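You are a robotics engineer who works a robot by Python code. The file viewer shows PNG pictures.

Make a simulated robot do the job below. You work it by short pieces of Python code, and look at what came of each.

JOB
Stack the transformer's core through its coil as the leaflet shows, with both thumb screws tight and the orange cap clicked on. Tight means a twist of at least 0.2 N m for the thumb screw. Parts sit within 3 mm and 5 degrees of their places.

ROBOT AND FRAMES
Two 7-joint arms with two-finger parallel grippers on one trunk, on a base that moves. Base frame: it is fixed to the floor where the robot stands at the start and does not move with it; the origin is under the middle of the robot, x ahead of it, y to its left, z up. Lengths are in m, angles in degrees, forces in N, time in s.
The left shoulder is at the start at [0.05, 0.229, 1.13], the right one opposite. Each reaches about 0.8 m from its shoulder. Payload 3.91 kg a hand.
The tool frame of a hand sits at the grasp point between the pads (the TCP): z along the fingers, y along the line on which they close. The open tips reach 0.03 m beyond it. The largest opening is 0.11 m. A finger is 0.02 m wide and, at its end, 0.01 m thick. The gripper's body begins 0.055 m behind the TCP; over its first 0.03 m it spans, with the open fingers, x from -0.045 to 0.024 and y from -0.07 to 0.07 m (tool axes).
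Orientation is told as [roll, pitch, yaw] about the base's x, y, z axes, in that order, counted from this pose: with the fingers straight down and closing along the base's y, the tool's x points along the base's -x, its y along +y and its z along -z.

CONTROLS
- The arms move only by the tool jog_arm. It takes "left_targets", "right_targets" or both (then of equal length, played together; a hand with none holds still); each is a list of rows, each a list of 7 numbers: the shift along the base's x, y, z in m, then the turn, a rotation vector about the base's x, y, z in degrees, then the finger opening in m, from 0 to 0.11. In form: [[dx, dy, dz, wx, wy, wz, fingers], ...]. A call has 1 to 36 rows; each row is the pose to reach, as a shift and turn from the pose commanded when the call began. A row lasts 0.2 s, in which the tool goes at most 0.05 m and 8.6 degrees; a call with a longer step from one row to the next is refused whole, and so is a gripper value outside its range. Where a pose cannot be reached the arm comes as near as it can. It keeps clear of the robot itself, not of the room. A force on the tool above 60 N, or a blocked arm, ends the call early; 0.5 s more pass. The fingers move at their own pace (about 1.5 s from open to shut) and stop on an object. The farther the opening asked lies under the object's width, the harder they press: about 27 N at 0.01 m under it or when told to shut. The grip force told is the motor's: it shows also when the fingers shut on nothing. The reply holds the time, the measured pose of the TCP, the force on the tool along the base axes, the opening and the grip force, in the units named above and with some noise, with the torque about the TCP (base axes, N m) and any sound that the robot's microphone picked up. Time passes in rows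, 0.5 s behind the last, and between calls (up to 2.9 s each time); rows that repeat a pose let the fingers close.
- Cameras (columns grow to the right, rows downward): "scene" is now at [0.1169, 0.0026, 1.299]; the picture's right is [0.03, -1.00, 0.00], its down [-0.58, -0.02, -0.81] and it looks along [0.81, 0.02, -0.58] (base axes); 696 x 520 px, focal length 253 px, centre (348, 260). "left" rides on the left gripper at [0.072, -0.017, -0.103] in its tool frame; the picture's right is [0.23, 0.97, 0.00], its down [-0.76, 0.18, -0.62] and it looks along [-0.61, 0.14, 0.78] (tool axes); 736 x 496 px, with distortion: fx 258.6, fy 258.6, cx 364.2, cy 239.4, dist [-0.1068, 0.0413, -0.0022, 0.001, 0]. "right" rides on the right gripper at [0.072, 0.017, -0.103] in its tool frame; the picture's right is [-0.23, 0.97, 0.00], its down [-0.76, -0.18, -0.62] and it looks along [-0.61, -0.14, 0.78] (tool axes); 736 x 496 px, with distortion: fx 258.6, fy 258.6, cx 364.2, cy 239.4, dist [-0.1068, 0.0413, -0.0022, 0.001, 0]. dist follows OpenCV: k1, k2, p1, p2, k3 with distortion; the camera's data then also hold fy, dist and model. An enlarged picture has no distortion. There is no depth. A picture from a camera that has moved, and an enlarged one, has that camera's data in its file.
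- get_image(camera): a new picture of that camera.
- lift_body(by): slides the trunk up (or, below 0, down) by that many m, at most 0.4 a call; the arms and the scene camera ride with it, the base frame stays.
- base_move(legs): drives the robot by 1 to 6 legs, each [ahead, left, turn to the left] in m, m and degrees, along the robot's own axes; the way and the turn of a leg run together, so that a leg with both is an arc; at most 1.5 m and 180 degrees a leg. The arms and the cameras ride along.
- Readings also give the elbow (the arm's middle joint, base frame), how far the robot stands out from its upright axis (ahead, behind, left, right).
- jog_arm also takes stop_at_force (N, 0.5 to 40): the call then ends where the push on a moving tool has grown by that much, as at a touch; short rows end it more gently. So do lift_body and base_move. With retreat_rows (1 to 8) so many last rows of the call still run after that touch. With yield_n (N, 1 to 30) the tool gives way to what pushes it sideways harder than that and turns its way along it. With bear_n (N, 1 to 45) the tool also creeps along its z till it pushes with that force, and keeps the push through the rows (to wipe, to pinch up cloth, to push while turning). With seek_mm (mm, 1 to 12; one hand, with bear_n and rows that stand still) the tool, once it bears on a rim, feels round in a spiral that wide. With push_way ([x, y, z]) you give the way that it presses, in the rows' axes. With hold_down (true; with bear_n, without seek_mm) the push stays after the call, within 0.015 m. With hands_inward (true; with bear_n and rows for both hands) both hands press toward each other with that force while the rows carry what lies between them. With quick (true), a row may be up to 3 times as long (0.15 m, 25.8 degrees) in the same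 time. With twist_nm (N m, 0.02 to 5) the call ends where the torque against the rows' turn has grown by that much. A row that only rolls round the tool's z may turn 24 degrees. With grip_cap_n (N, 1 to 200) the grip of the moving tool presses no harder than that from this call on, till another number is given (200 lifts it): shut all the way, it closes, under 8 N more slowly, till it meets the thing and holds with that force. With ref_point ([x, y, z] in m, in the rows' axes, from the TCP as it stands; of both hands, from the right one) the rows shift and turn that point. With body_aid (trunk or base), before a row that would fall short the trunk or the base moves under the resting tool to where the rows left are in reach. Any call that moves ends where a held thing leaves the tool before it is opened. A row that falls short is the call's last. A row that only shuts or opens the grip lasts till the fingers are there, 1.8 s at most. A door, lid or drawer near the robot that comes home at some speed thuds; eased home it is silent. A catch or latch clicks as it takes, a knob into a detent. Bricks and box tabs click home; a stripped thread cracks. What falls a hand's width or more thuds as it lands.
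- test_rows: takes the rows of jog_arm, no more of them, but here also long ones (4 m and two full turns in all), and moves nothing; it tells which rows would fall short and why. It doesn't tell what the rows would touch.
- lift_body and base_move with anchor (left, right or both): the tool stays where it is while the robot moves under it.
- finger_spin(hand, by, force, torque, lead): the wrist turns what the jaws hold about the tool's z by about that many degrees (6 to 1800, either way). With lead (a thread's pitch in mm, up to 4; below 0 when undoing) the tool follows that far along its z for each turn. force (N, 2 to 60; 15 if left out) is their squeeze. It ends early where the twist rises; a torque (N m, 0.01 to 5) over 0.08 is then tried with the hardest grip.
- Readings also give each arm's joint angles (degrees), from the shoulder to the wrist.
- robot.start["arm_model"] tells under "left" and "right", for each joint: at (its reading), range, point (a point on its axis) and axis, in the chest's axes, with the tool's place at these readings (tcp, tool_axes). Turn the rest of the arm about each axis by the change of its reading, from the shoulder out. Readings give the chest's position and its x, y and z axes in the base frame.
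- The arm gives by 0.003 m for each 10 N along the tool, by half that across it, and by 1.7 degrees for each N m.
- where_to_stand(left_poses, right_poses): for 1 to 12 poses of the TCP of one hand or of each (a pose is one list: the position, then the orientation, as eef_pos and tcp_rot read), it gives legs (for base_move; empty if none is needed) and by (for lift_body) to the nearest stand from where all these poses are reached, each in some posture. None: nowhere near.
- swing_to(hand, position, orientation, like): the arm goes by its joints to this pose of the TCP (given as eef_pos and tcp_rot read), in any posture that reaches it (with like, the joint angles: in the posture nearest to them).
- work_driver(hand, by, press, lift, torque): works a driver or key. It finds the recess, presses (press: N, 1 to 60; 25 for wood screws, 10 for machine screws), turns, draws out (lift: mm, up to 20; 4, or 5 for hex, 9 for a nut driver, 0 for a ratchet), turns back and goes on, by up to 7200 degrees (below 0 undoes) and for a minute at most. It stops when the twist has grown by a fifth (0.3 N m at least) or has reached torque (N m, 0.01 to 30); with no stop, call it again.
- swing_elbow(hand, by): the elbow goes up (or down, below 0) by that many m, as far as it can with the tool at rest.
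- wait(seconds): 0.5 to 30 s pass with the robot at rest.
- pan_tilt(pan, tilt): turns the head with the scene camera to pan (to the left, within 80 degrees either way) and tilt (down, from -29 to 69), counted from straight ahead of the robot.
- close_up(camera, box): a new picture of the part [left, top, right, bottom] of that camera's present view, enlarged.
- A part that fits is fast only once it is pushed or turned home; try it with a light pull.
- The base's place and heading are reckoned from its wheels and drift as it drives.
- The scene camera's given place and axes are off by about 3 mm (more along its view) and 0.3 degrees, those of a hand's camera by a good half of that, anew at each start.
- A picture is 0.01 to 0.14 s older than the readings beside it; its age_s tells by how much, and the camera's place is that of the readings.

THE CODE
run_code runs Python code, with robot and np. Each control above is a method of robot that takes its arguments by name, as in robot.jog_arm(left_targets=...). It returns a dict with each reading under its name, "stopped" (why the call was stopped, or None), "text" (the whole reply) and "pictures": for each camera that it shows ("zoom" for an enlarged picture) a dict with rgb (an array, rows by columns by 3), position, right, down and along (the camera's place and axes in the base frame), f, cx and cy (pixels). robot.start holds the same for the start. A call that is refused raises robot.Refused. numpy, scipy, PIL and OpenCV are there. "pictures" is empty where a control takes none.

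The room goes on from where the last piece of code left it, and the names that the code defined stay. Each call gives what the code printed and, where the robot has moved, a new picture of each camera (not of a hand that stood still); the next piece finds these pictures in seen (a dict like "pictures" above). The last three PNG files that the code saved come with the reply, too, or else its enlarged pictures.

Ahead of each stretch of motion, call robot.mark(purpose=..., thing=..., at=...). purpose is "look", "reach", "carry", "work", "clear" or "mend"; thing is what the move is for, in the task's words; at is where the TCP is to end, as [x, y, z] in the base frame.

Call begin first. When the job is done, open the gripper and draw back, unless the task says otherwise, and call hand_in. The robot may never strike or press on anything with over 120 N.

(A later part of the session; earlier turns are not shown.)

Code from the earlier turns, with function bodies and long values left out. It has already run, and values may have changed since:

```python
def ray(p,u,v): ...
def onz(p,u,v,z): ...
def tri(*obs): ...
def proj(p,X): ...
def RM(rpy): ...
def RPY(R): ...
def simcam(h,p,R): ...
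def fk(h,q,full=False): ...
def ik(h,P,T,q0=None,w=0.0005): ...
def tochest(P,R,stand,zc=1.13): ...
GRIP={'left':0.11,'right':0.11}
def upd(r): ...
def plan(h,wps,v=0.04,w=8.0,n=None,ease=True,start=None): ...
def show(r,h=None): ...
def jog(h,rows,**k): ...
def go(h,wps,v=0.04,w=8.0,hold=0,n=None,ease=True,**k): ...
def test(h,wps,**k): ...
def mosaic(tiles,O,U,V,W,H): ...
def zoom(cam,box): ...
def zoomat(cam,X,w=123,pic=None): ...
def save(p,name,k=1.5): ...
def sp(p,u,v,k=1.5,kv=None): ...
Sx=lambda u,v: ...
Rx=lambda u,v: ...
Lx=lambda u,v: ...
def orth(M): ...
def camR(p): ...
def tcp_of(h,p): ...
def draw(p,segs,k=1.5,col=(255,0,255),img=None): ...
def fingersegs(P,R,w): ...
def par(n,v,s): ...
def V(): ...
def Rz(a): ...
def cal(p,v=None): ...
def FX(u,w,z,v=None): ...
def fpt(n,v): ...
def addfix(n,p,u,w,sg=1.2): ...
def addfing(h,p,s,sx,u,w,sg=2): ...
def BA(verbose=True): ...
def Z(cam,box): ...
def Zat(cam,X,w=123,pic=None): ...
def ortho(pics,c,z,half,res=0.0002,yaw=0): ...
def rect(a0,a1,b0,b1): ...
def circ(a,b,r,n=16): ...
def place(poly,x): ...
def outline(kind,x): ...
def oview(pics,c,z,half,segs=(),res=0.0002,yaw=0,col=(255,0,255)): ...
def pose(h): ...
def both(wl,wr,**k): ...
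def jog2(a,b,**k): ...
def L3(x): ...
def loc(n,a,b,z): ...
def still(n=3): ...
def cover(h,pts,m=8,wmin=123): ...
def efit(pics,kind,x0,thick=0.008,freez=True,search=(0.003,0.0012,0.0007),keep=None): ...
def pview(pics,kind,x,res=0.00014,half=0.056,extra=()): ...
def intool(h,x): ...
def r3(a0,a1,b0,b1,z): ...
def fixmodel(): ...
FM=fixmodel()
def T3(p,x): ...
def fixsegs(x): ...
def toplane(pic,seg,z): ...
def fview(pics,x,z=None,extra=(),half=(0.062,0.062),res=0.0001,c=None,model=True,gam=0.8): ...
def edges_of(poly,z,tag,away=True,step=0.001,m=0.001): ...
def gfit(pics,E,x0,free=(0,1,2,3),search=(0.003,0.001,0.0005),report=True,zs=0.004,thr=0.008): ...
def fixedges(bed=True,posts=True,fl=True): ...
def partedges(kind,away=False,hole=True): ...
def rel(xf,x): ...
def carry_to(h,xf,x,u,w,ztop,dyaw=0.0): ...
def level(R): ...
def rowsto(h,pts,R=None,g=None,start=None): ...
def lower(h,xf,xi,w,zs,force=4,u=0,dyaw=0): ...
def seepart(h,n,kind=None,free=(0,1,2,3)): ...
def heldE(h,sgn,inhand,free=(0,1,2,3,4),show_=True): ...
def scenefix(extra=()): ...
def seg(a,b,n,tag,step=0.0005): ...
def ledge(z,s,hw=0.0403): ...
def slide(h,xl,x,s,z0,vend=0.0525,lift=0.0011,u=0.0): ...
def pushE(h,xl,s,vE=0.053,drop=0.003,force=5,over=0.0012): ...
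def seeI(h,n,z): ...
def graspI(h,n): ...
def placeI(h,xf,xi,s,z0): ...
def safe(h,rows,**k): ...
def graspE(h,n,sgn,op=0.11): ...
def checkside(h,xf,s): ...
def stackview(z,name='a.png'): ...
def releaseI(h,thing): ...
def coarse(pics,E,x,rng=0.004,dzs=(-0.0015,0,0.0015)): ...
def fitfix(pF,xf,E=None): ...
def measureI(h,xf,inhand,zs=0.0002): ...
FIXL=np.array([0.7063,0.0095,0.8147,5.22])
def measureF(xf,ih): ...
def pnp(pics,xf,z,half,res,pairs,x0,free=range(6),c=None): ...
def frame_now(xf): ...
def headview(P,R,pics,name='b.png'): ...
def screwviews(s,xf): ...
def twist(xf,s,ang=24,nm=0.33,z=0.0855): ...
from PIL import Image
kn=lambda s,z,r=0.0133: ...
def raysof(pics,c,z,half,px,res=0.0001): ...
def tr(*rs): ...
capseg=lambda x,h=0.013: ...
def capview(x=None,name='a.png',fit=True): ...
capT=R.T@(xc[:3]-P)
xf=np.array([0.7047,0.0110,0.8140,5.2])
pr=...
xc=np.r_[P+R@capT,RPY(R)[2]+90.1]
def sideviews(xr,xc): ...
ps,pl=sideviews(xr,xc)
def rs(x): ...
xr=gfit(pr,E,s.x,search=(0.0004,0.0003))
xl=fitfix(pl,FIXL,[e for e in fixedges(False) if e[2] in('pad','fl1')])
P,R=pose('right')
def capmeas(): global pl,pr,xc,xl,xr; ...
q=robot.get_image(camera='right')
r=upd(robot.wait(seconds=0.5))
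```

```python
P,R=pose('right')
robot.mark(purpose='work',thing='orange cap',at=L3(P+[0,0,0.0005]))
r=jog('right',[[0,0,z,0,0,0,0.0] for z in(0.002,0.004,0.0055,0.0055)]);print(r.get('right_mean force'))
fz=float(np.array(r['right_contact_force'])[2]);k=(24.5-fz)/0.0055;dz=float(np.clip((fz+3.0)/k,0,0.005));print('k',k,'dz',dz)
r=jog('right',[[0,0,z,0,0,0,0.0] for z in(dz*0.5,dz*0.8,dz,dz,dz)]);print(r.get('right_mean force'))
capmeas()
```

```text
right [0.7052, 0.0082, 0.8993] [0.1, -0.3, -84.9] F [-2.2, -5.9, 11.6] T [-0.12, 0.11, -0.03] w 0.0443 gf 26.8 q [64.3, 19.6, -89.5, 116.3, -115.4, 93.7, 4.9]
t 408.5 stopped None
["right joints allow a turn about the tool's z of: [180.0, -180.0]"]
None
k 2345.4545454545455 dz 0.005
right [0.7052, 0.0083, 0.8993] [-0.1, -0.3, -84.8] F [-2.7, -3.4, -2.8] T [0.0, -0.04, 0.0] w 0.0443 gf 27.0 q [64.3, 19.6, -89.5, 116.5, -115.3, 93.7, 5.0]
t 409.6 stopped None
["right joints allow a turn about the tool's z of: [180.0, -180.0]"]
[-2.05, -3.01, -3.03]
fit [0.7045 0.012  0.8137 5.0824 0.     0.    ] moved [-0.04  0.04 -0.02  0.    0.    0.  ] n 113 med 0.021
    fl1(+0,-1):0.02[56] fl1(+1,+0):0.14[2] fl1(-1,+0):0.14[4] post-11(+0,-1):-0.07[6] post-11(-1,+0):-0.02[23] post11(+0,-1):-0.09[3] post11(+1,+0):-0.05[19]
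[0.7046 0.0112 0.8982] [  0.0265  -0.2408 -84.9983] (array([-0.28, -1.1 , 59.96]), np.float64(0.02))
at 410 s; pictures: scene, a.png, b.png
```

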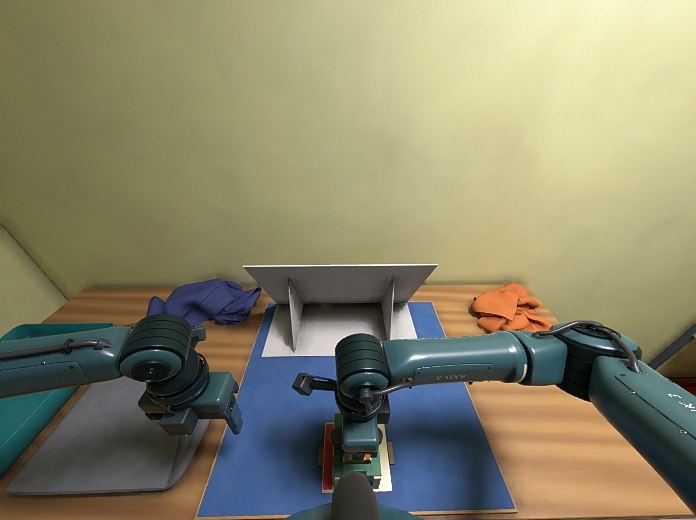

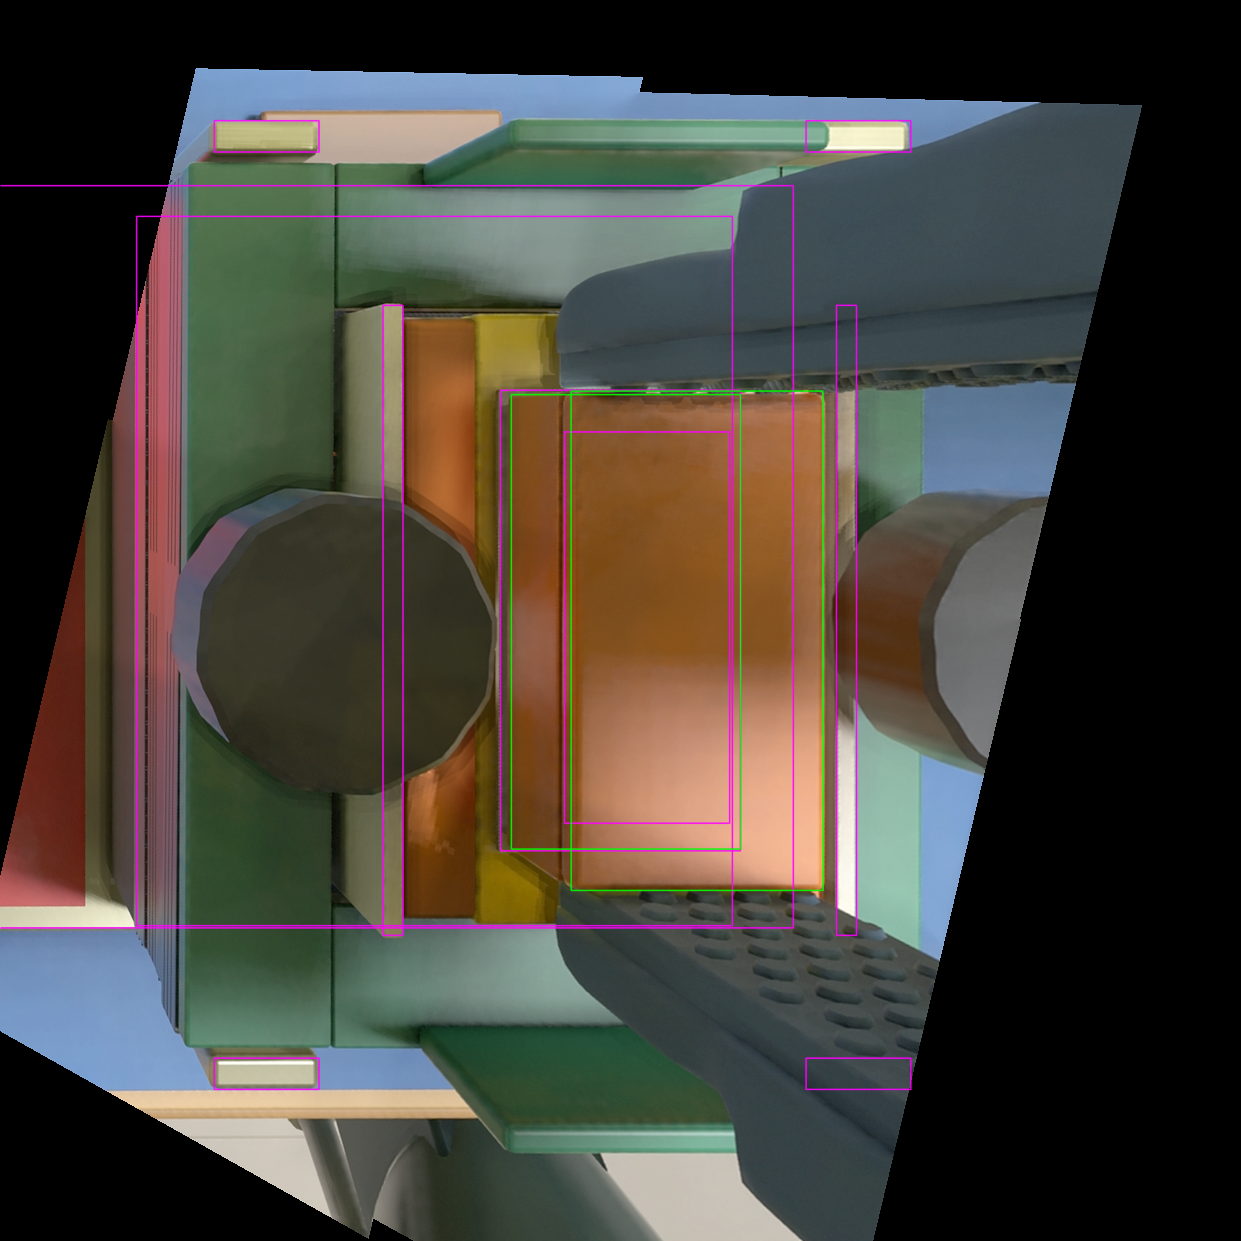

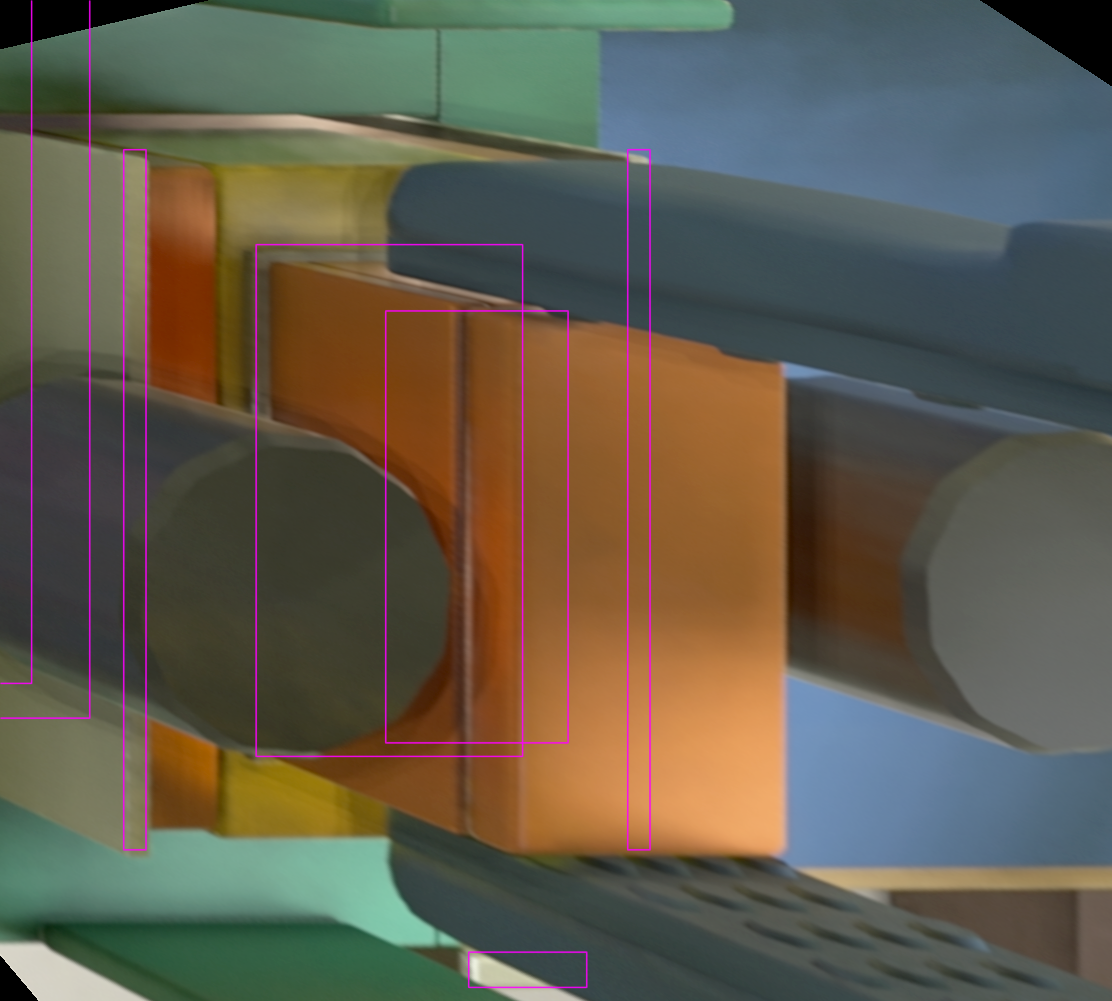

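```python
P,R=pose('right');Pe=np.array([0.675,-0.15,0.985])
robot.mark(purpose='clear',thing='orange cap',at=L3(Pe))
rows0=[[0,0,-0.001,0,0,0,0.054]];GRIP['right']=0.054
rows1=plan('right',[(P+[0,0,0.028],None,0.054),(P+[-0.004,-0.03,0.065],None,0.07),(Pe,None,0.07)],start=(P,R),v=0.032)
print(np.round(np.array(rows1)[:,:3]+P,3))
r=safe('right',rows0+rows1);print([l for l in r['text'].split('\n') if 'heard' in l])
ps=cover('scene',[T3(FM['plate'],xf),T3(kn(1,0.064),xf),T3(kn(-1,0.064),xf)])
xs=gfit(ps,[e for e in fixedges(False) if e[2].startswith(('fl','post'))],coarse(ps,[e for e in fixedges(False) if e[2].startswith(('fl','post'))],xf,dzs=(0,)),free=(0,1,3),search=(0.0006,0.0004))
capm=lambda x:capseg(np.r_[T3([0,0,0.0612],x)[0],x[3]],0.0127)
Image.fromarray(fview(ps,xs,extra=capm(xs),half=(0.07,0.075),res=0.00013,gam=0.8)).save('a.png')
pl=cover('left',[T3(FM['plate'],FIXL),T3(kn(1,0.064),FIXL),T3(kn(-1,0.064),FIXL)])
xl=fitfix(pl,FIXL,[e for e in fixedges(False) if e[2] in('fl1','fl-1','post11','post-11')])
Image.fromarray(fview(pl,xl,extra=capm(xl),half=(0.065,0.11),res=0.00015,gam=0.65,c=T3([0,0.02,0],xl)[0])).save('b.png')
pr=cover('right',[T3(FM['plate'],xf),T3(kn(1,0.064),xf),T3(kn(-1,0.064),xf)])
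Image.fromarray(fview(pr,xf,half=(0.07,0.085),res=0.00014,gam=0.7,model=False)).save('c.png')
```

```text
[[ 0.705  0.011  0.915]
 [ 0.704  0.005  0.942]
 [ 0.701 -0.019  0.963]
 [ 0.696 -0.044  0.972]
 [ 0.691 -0.072  0.978]
 [ 0.685 -0.104  0.983]
 [ 0.678 -0.135  0.985]
 [ 0.675 -0.15   0.985]]
right [0.6781, -0.1517, 0.9862] [0.0, -0.2, -84.8] F [-0.1, 0.6, -0.4] T [-0.02, -0.01, 0.01] w 0.0707 gf 0.0 q [68.6, 54.3, -77.0, 144.0, -101.0, 97.5, -3.4]
t 412.0 stopped None
["right joints allow a turn about the tool's z of: [0.0, 0.0]"]
[]
fit [0.7033 0.0101 0.814  5.1796 0.     0.    ] moved [-0.01  0.26  0.   -0.02  0.    0.  ] n 373 med 0.067
    fl-1(+0,-1):-0.03[95] fl-1(+1,+0):-0.02[4] fl1(+0,+1):0.10[87] fl1(+0,-1):0.09[101] fl1(+1,+0):0.07[4] post-1-1(+0,-1):0.21[6] post-1-1(+1,+0):0.00[38] post-11(+0,+1):-0.11[6] post-11(+1,+0):-0.05[32]
fit [0.7066 0.0084 0.8154 5.104  0.     0.    ] moved [-0.28 -0.72 -0.33 -0.15  0.    0.  ] n 146 med 0.029
    fl-1(+0,-1):-0.01[12] fl-1(-1,+0):-0.01[2] fl1(+0,-1):0.01[87] fl1(-1,+0):0.19[4] post-11(-1,+0):-0.00[19] post11(+0,-1):-0.25[3] post11(-1,+0):-0.00[19]
at 412 s; pictures: scene, right, a.png, b.png, c.png
```

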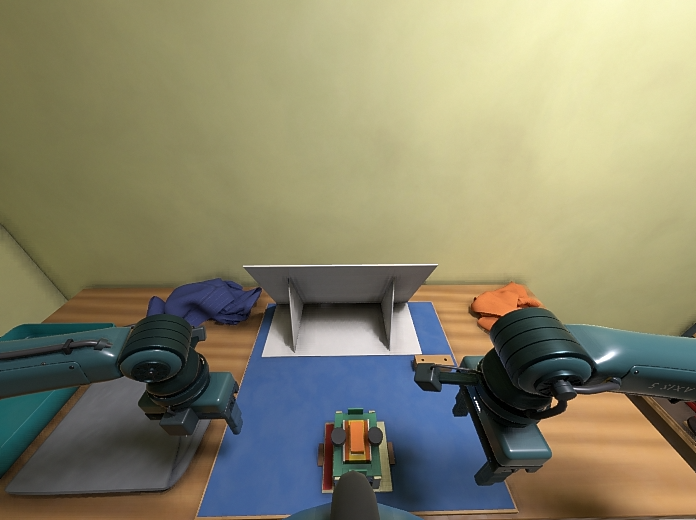

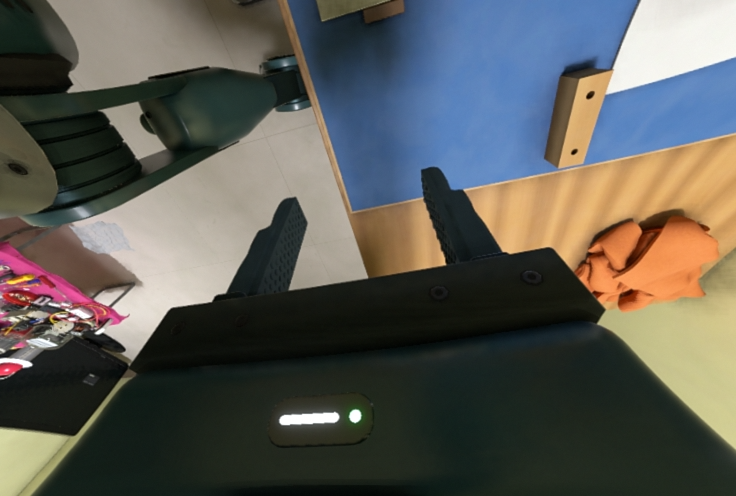

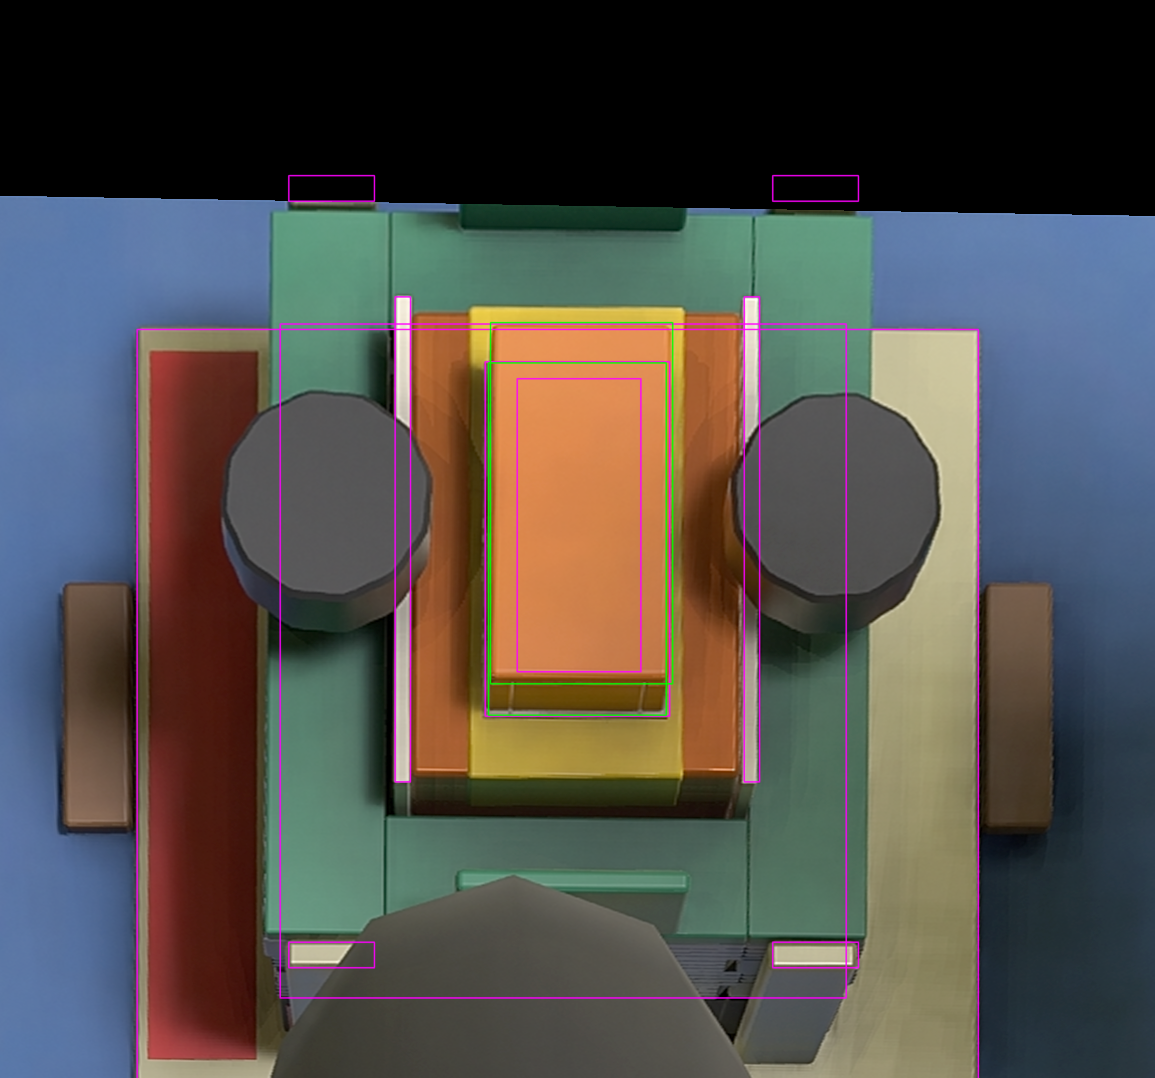

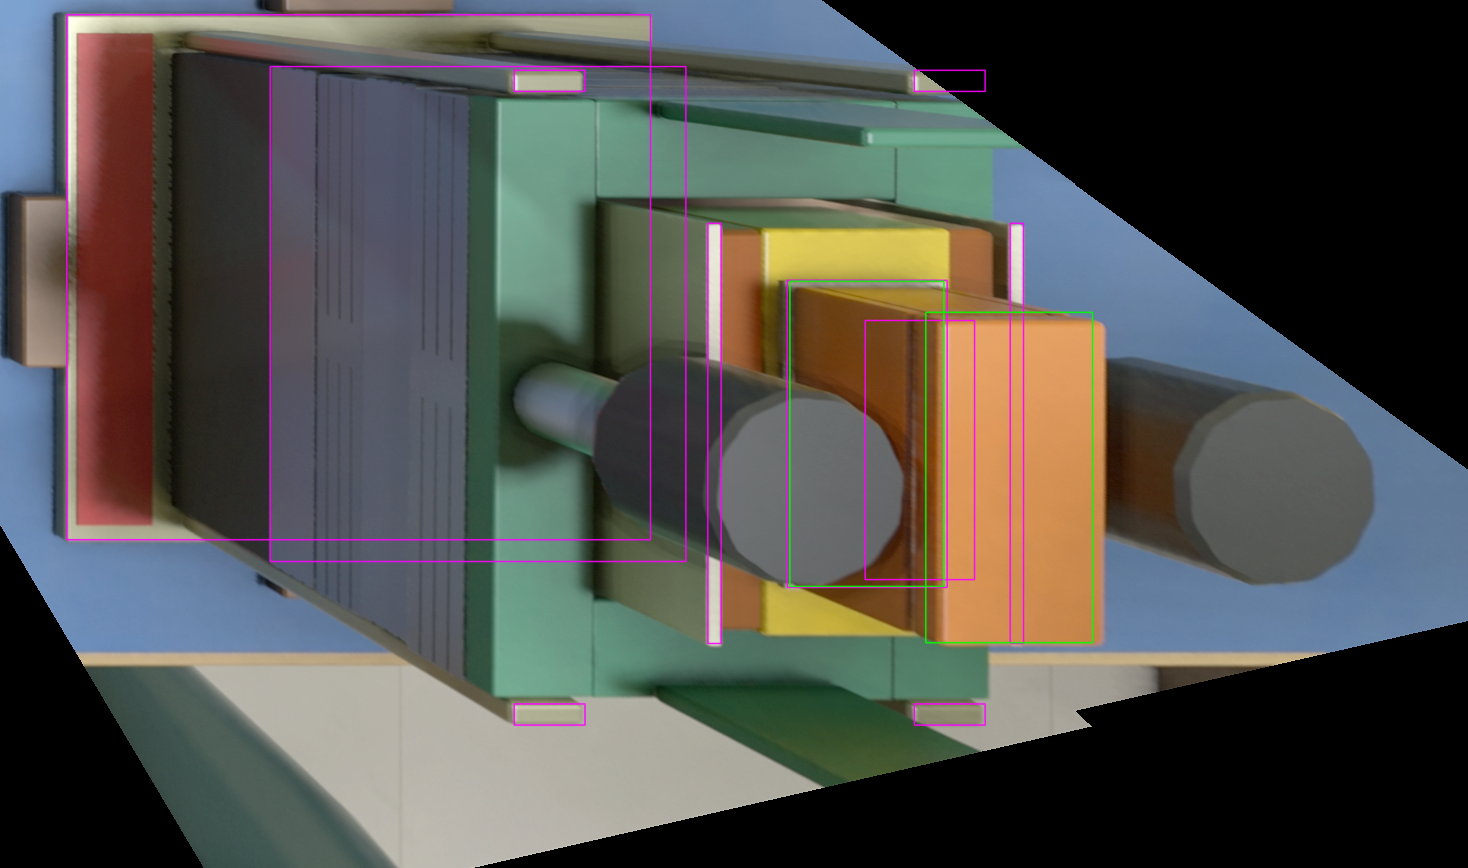

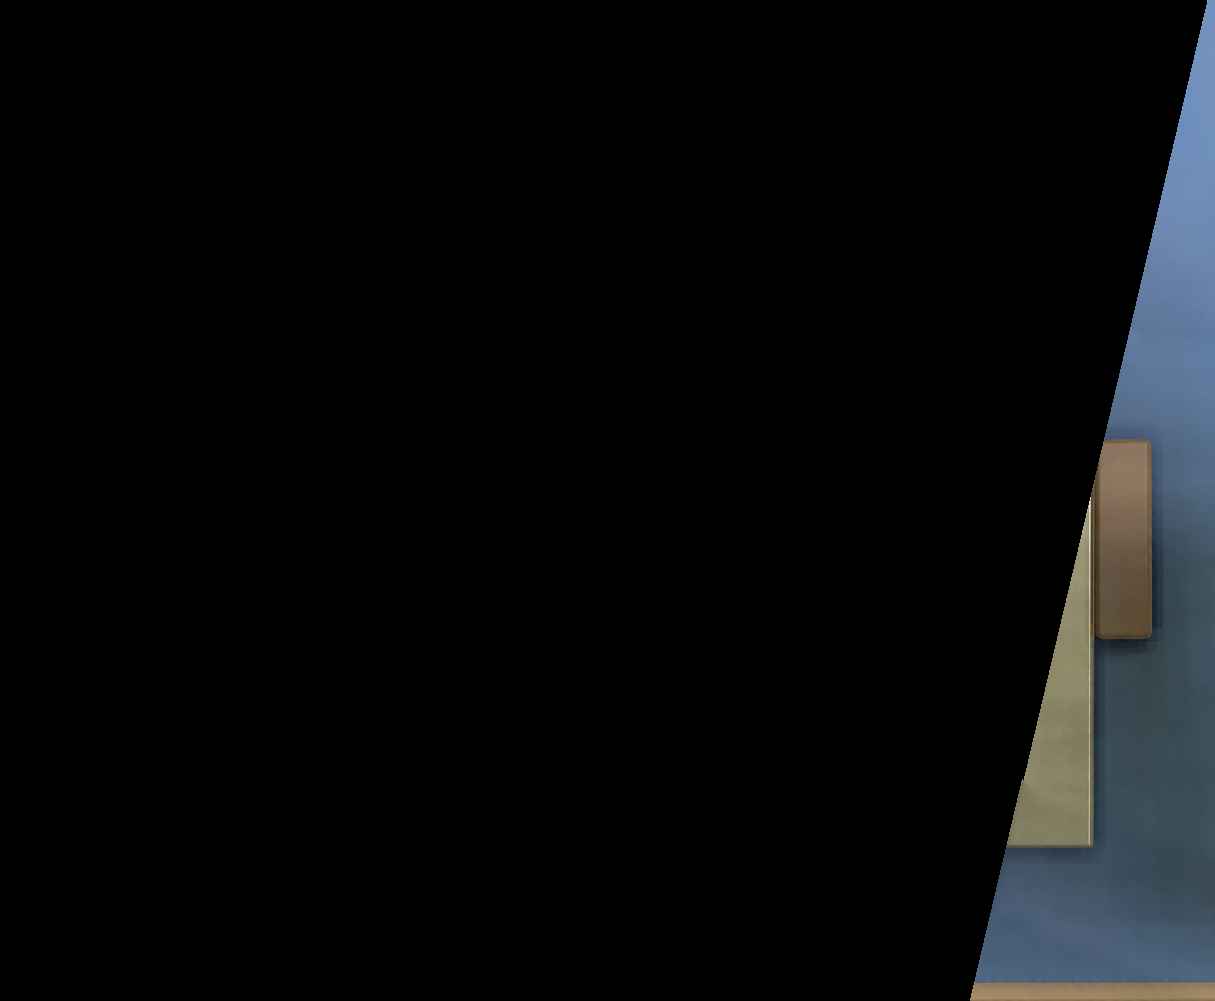

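Request:
hand_in()

```text
Handed in.
```

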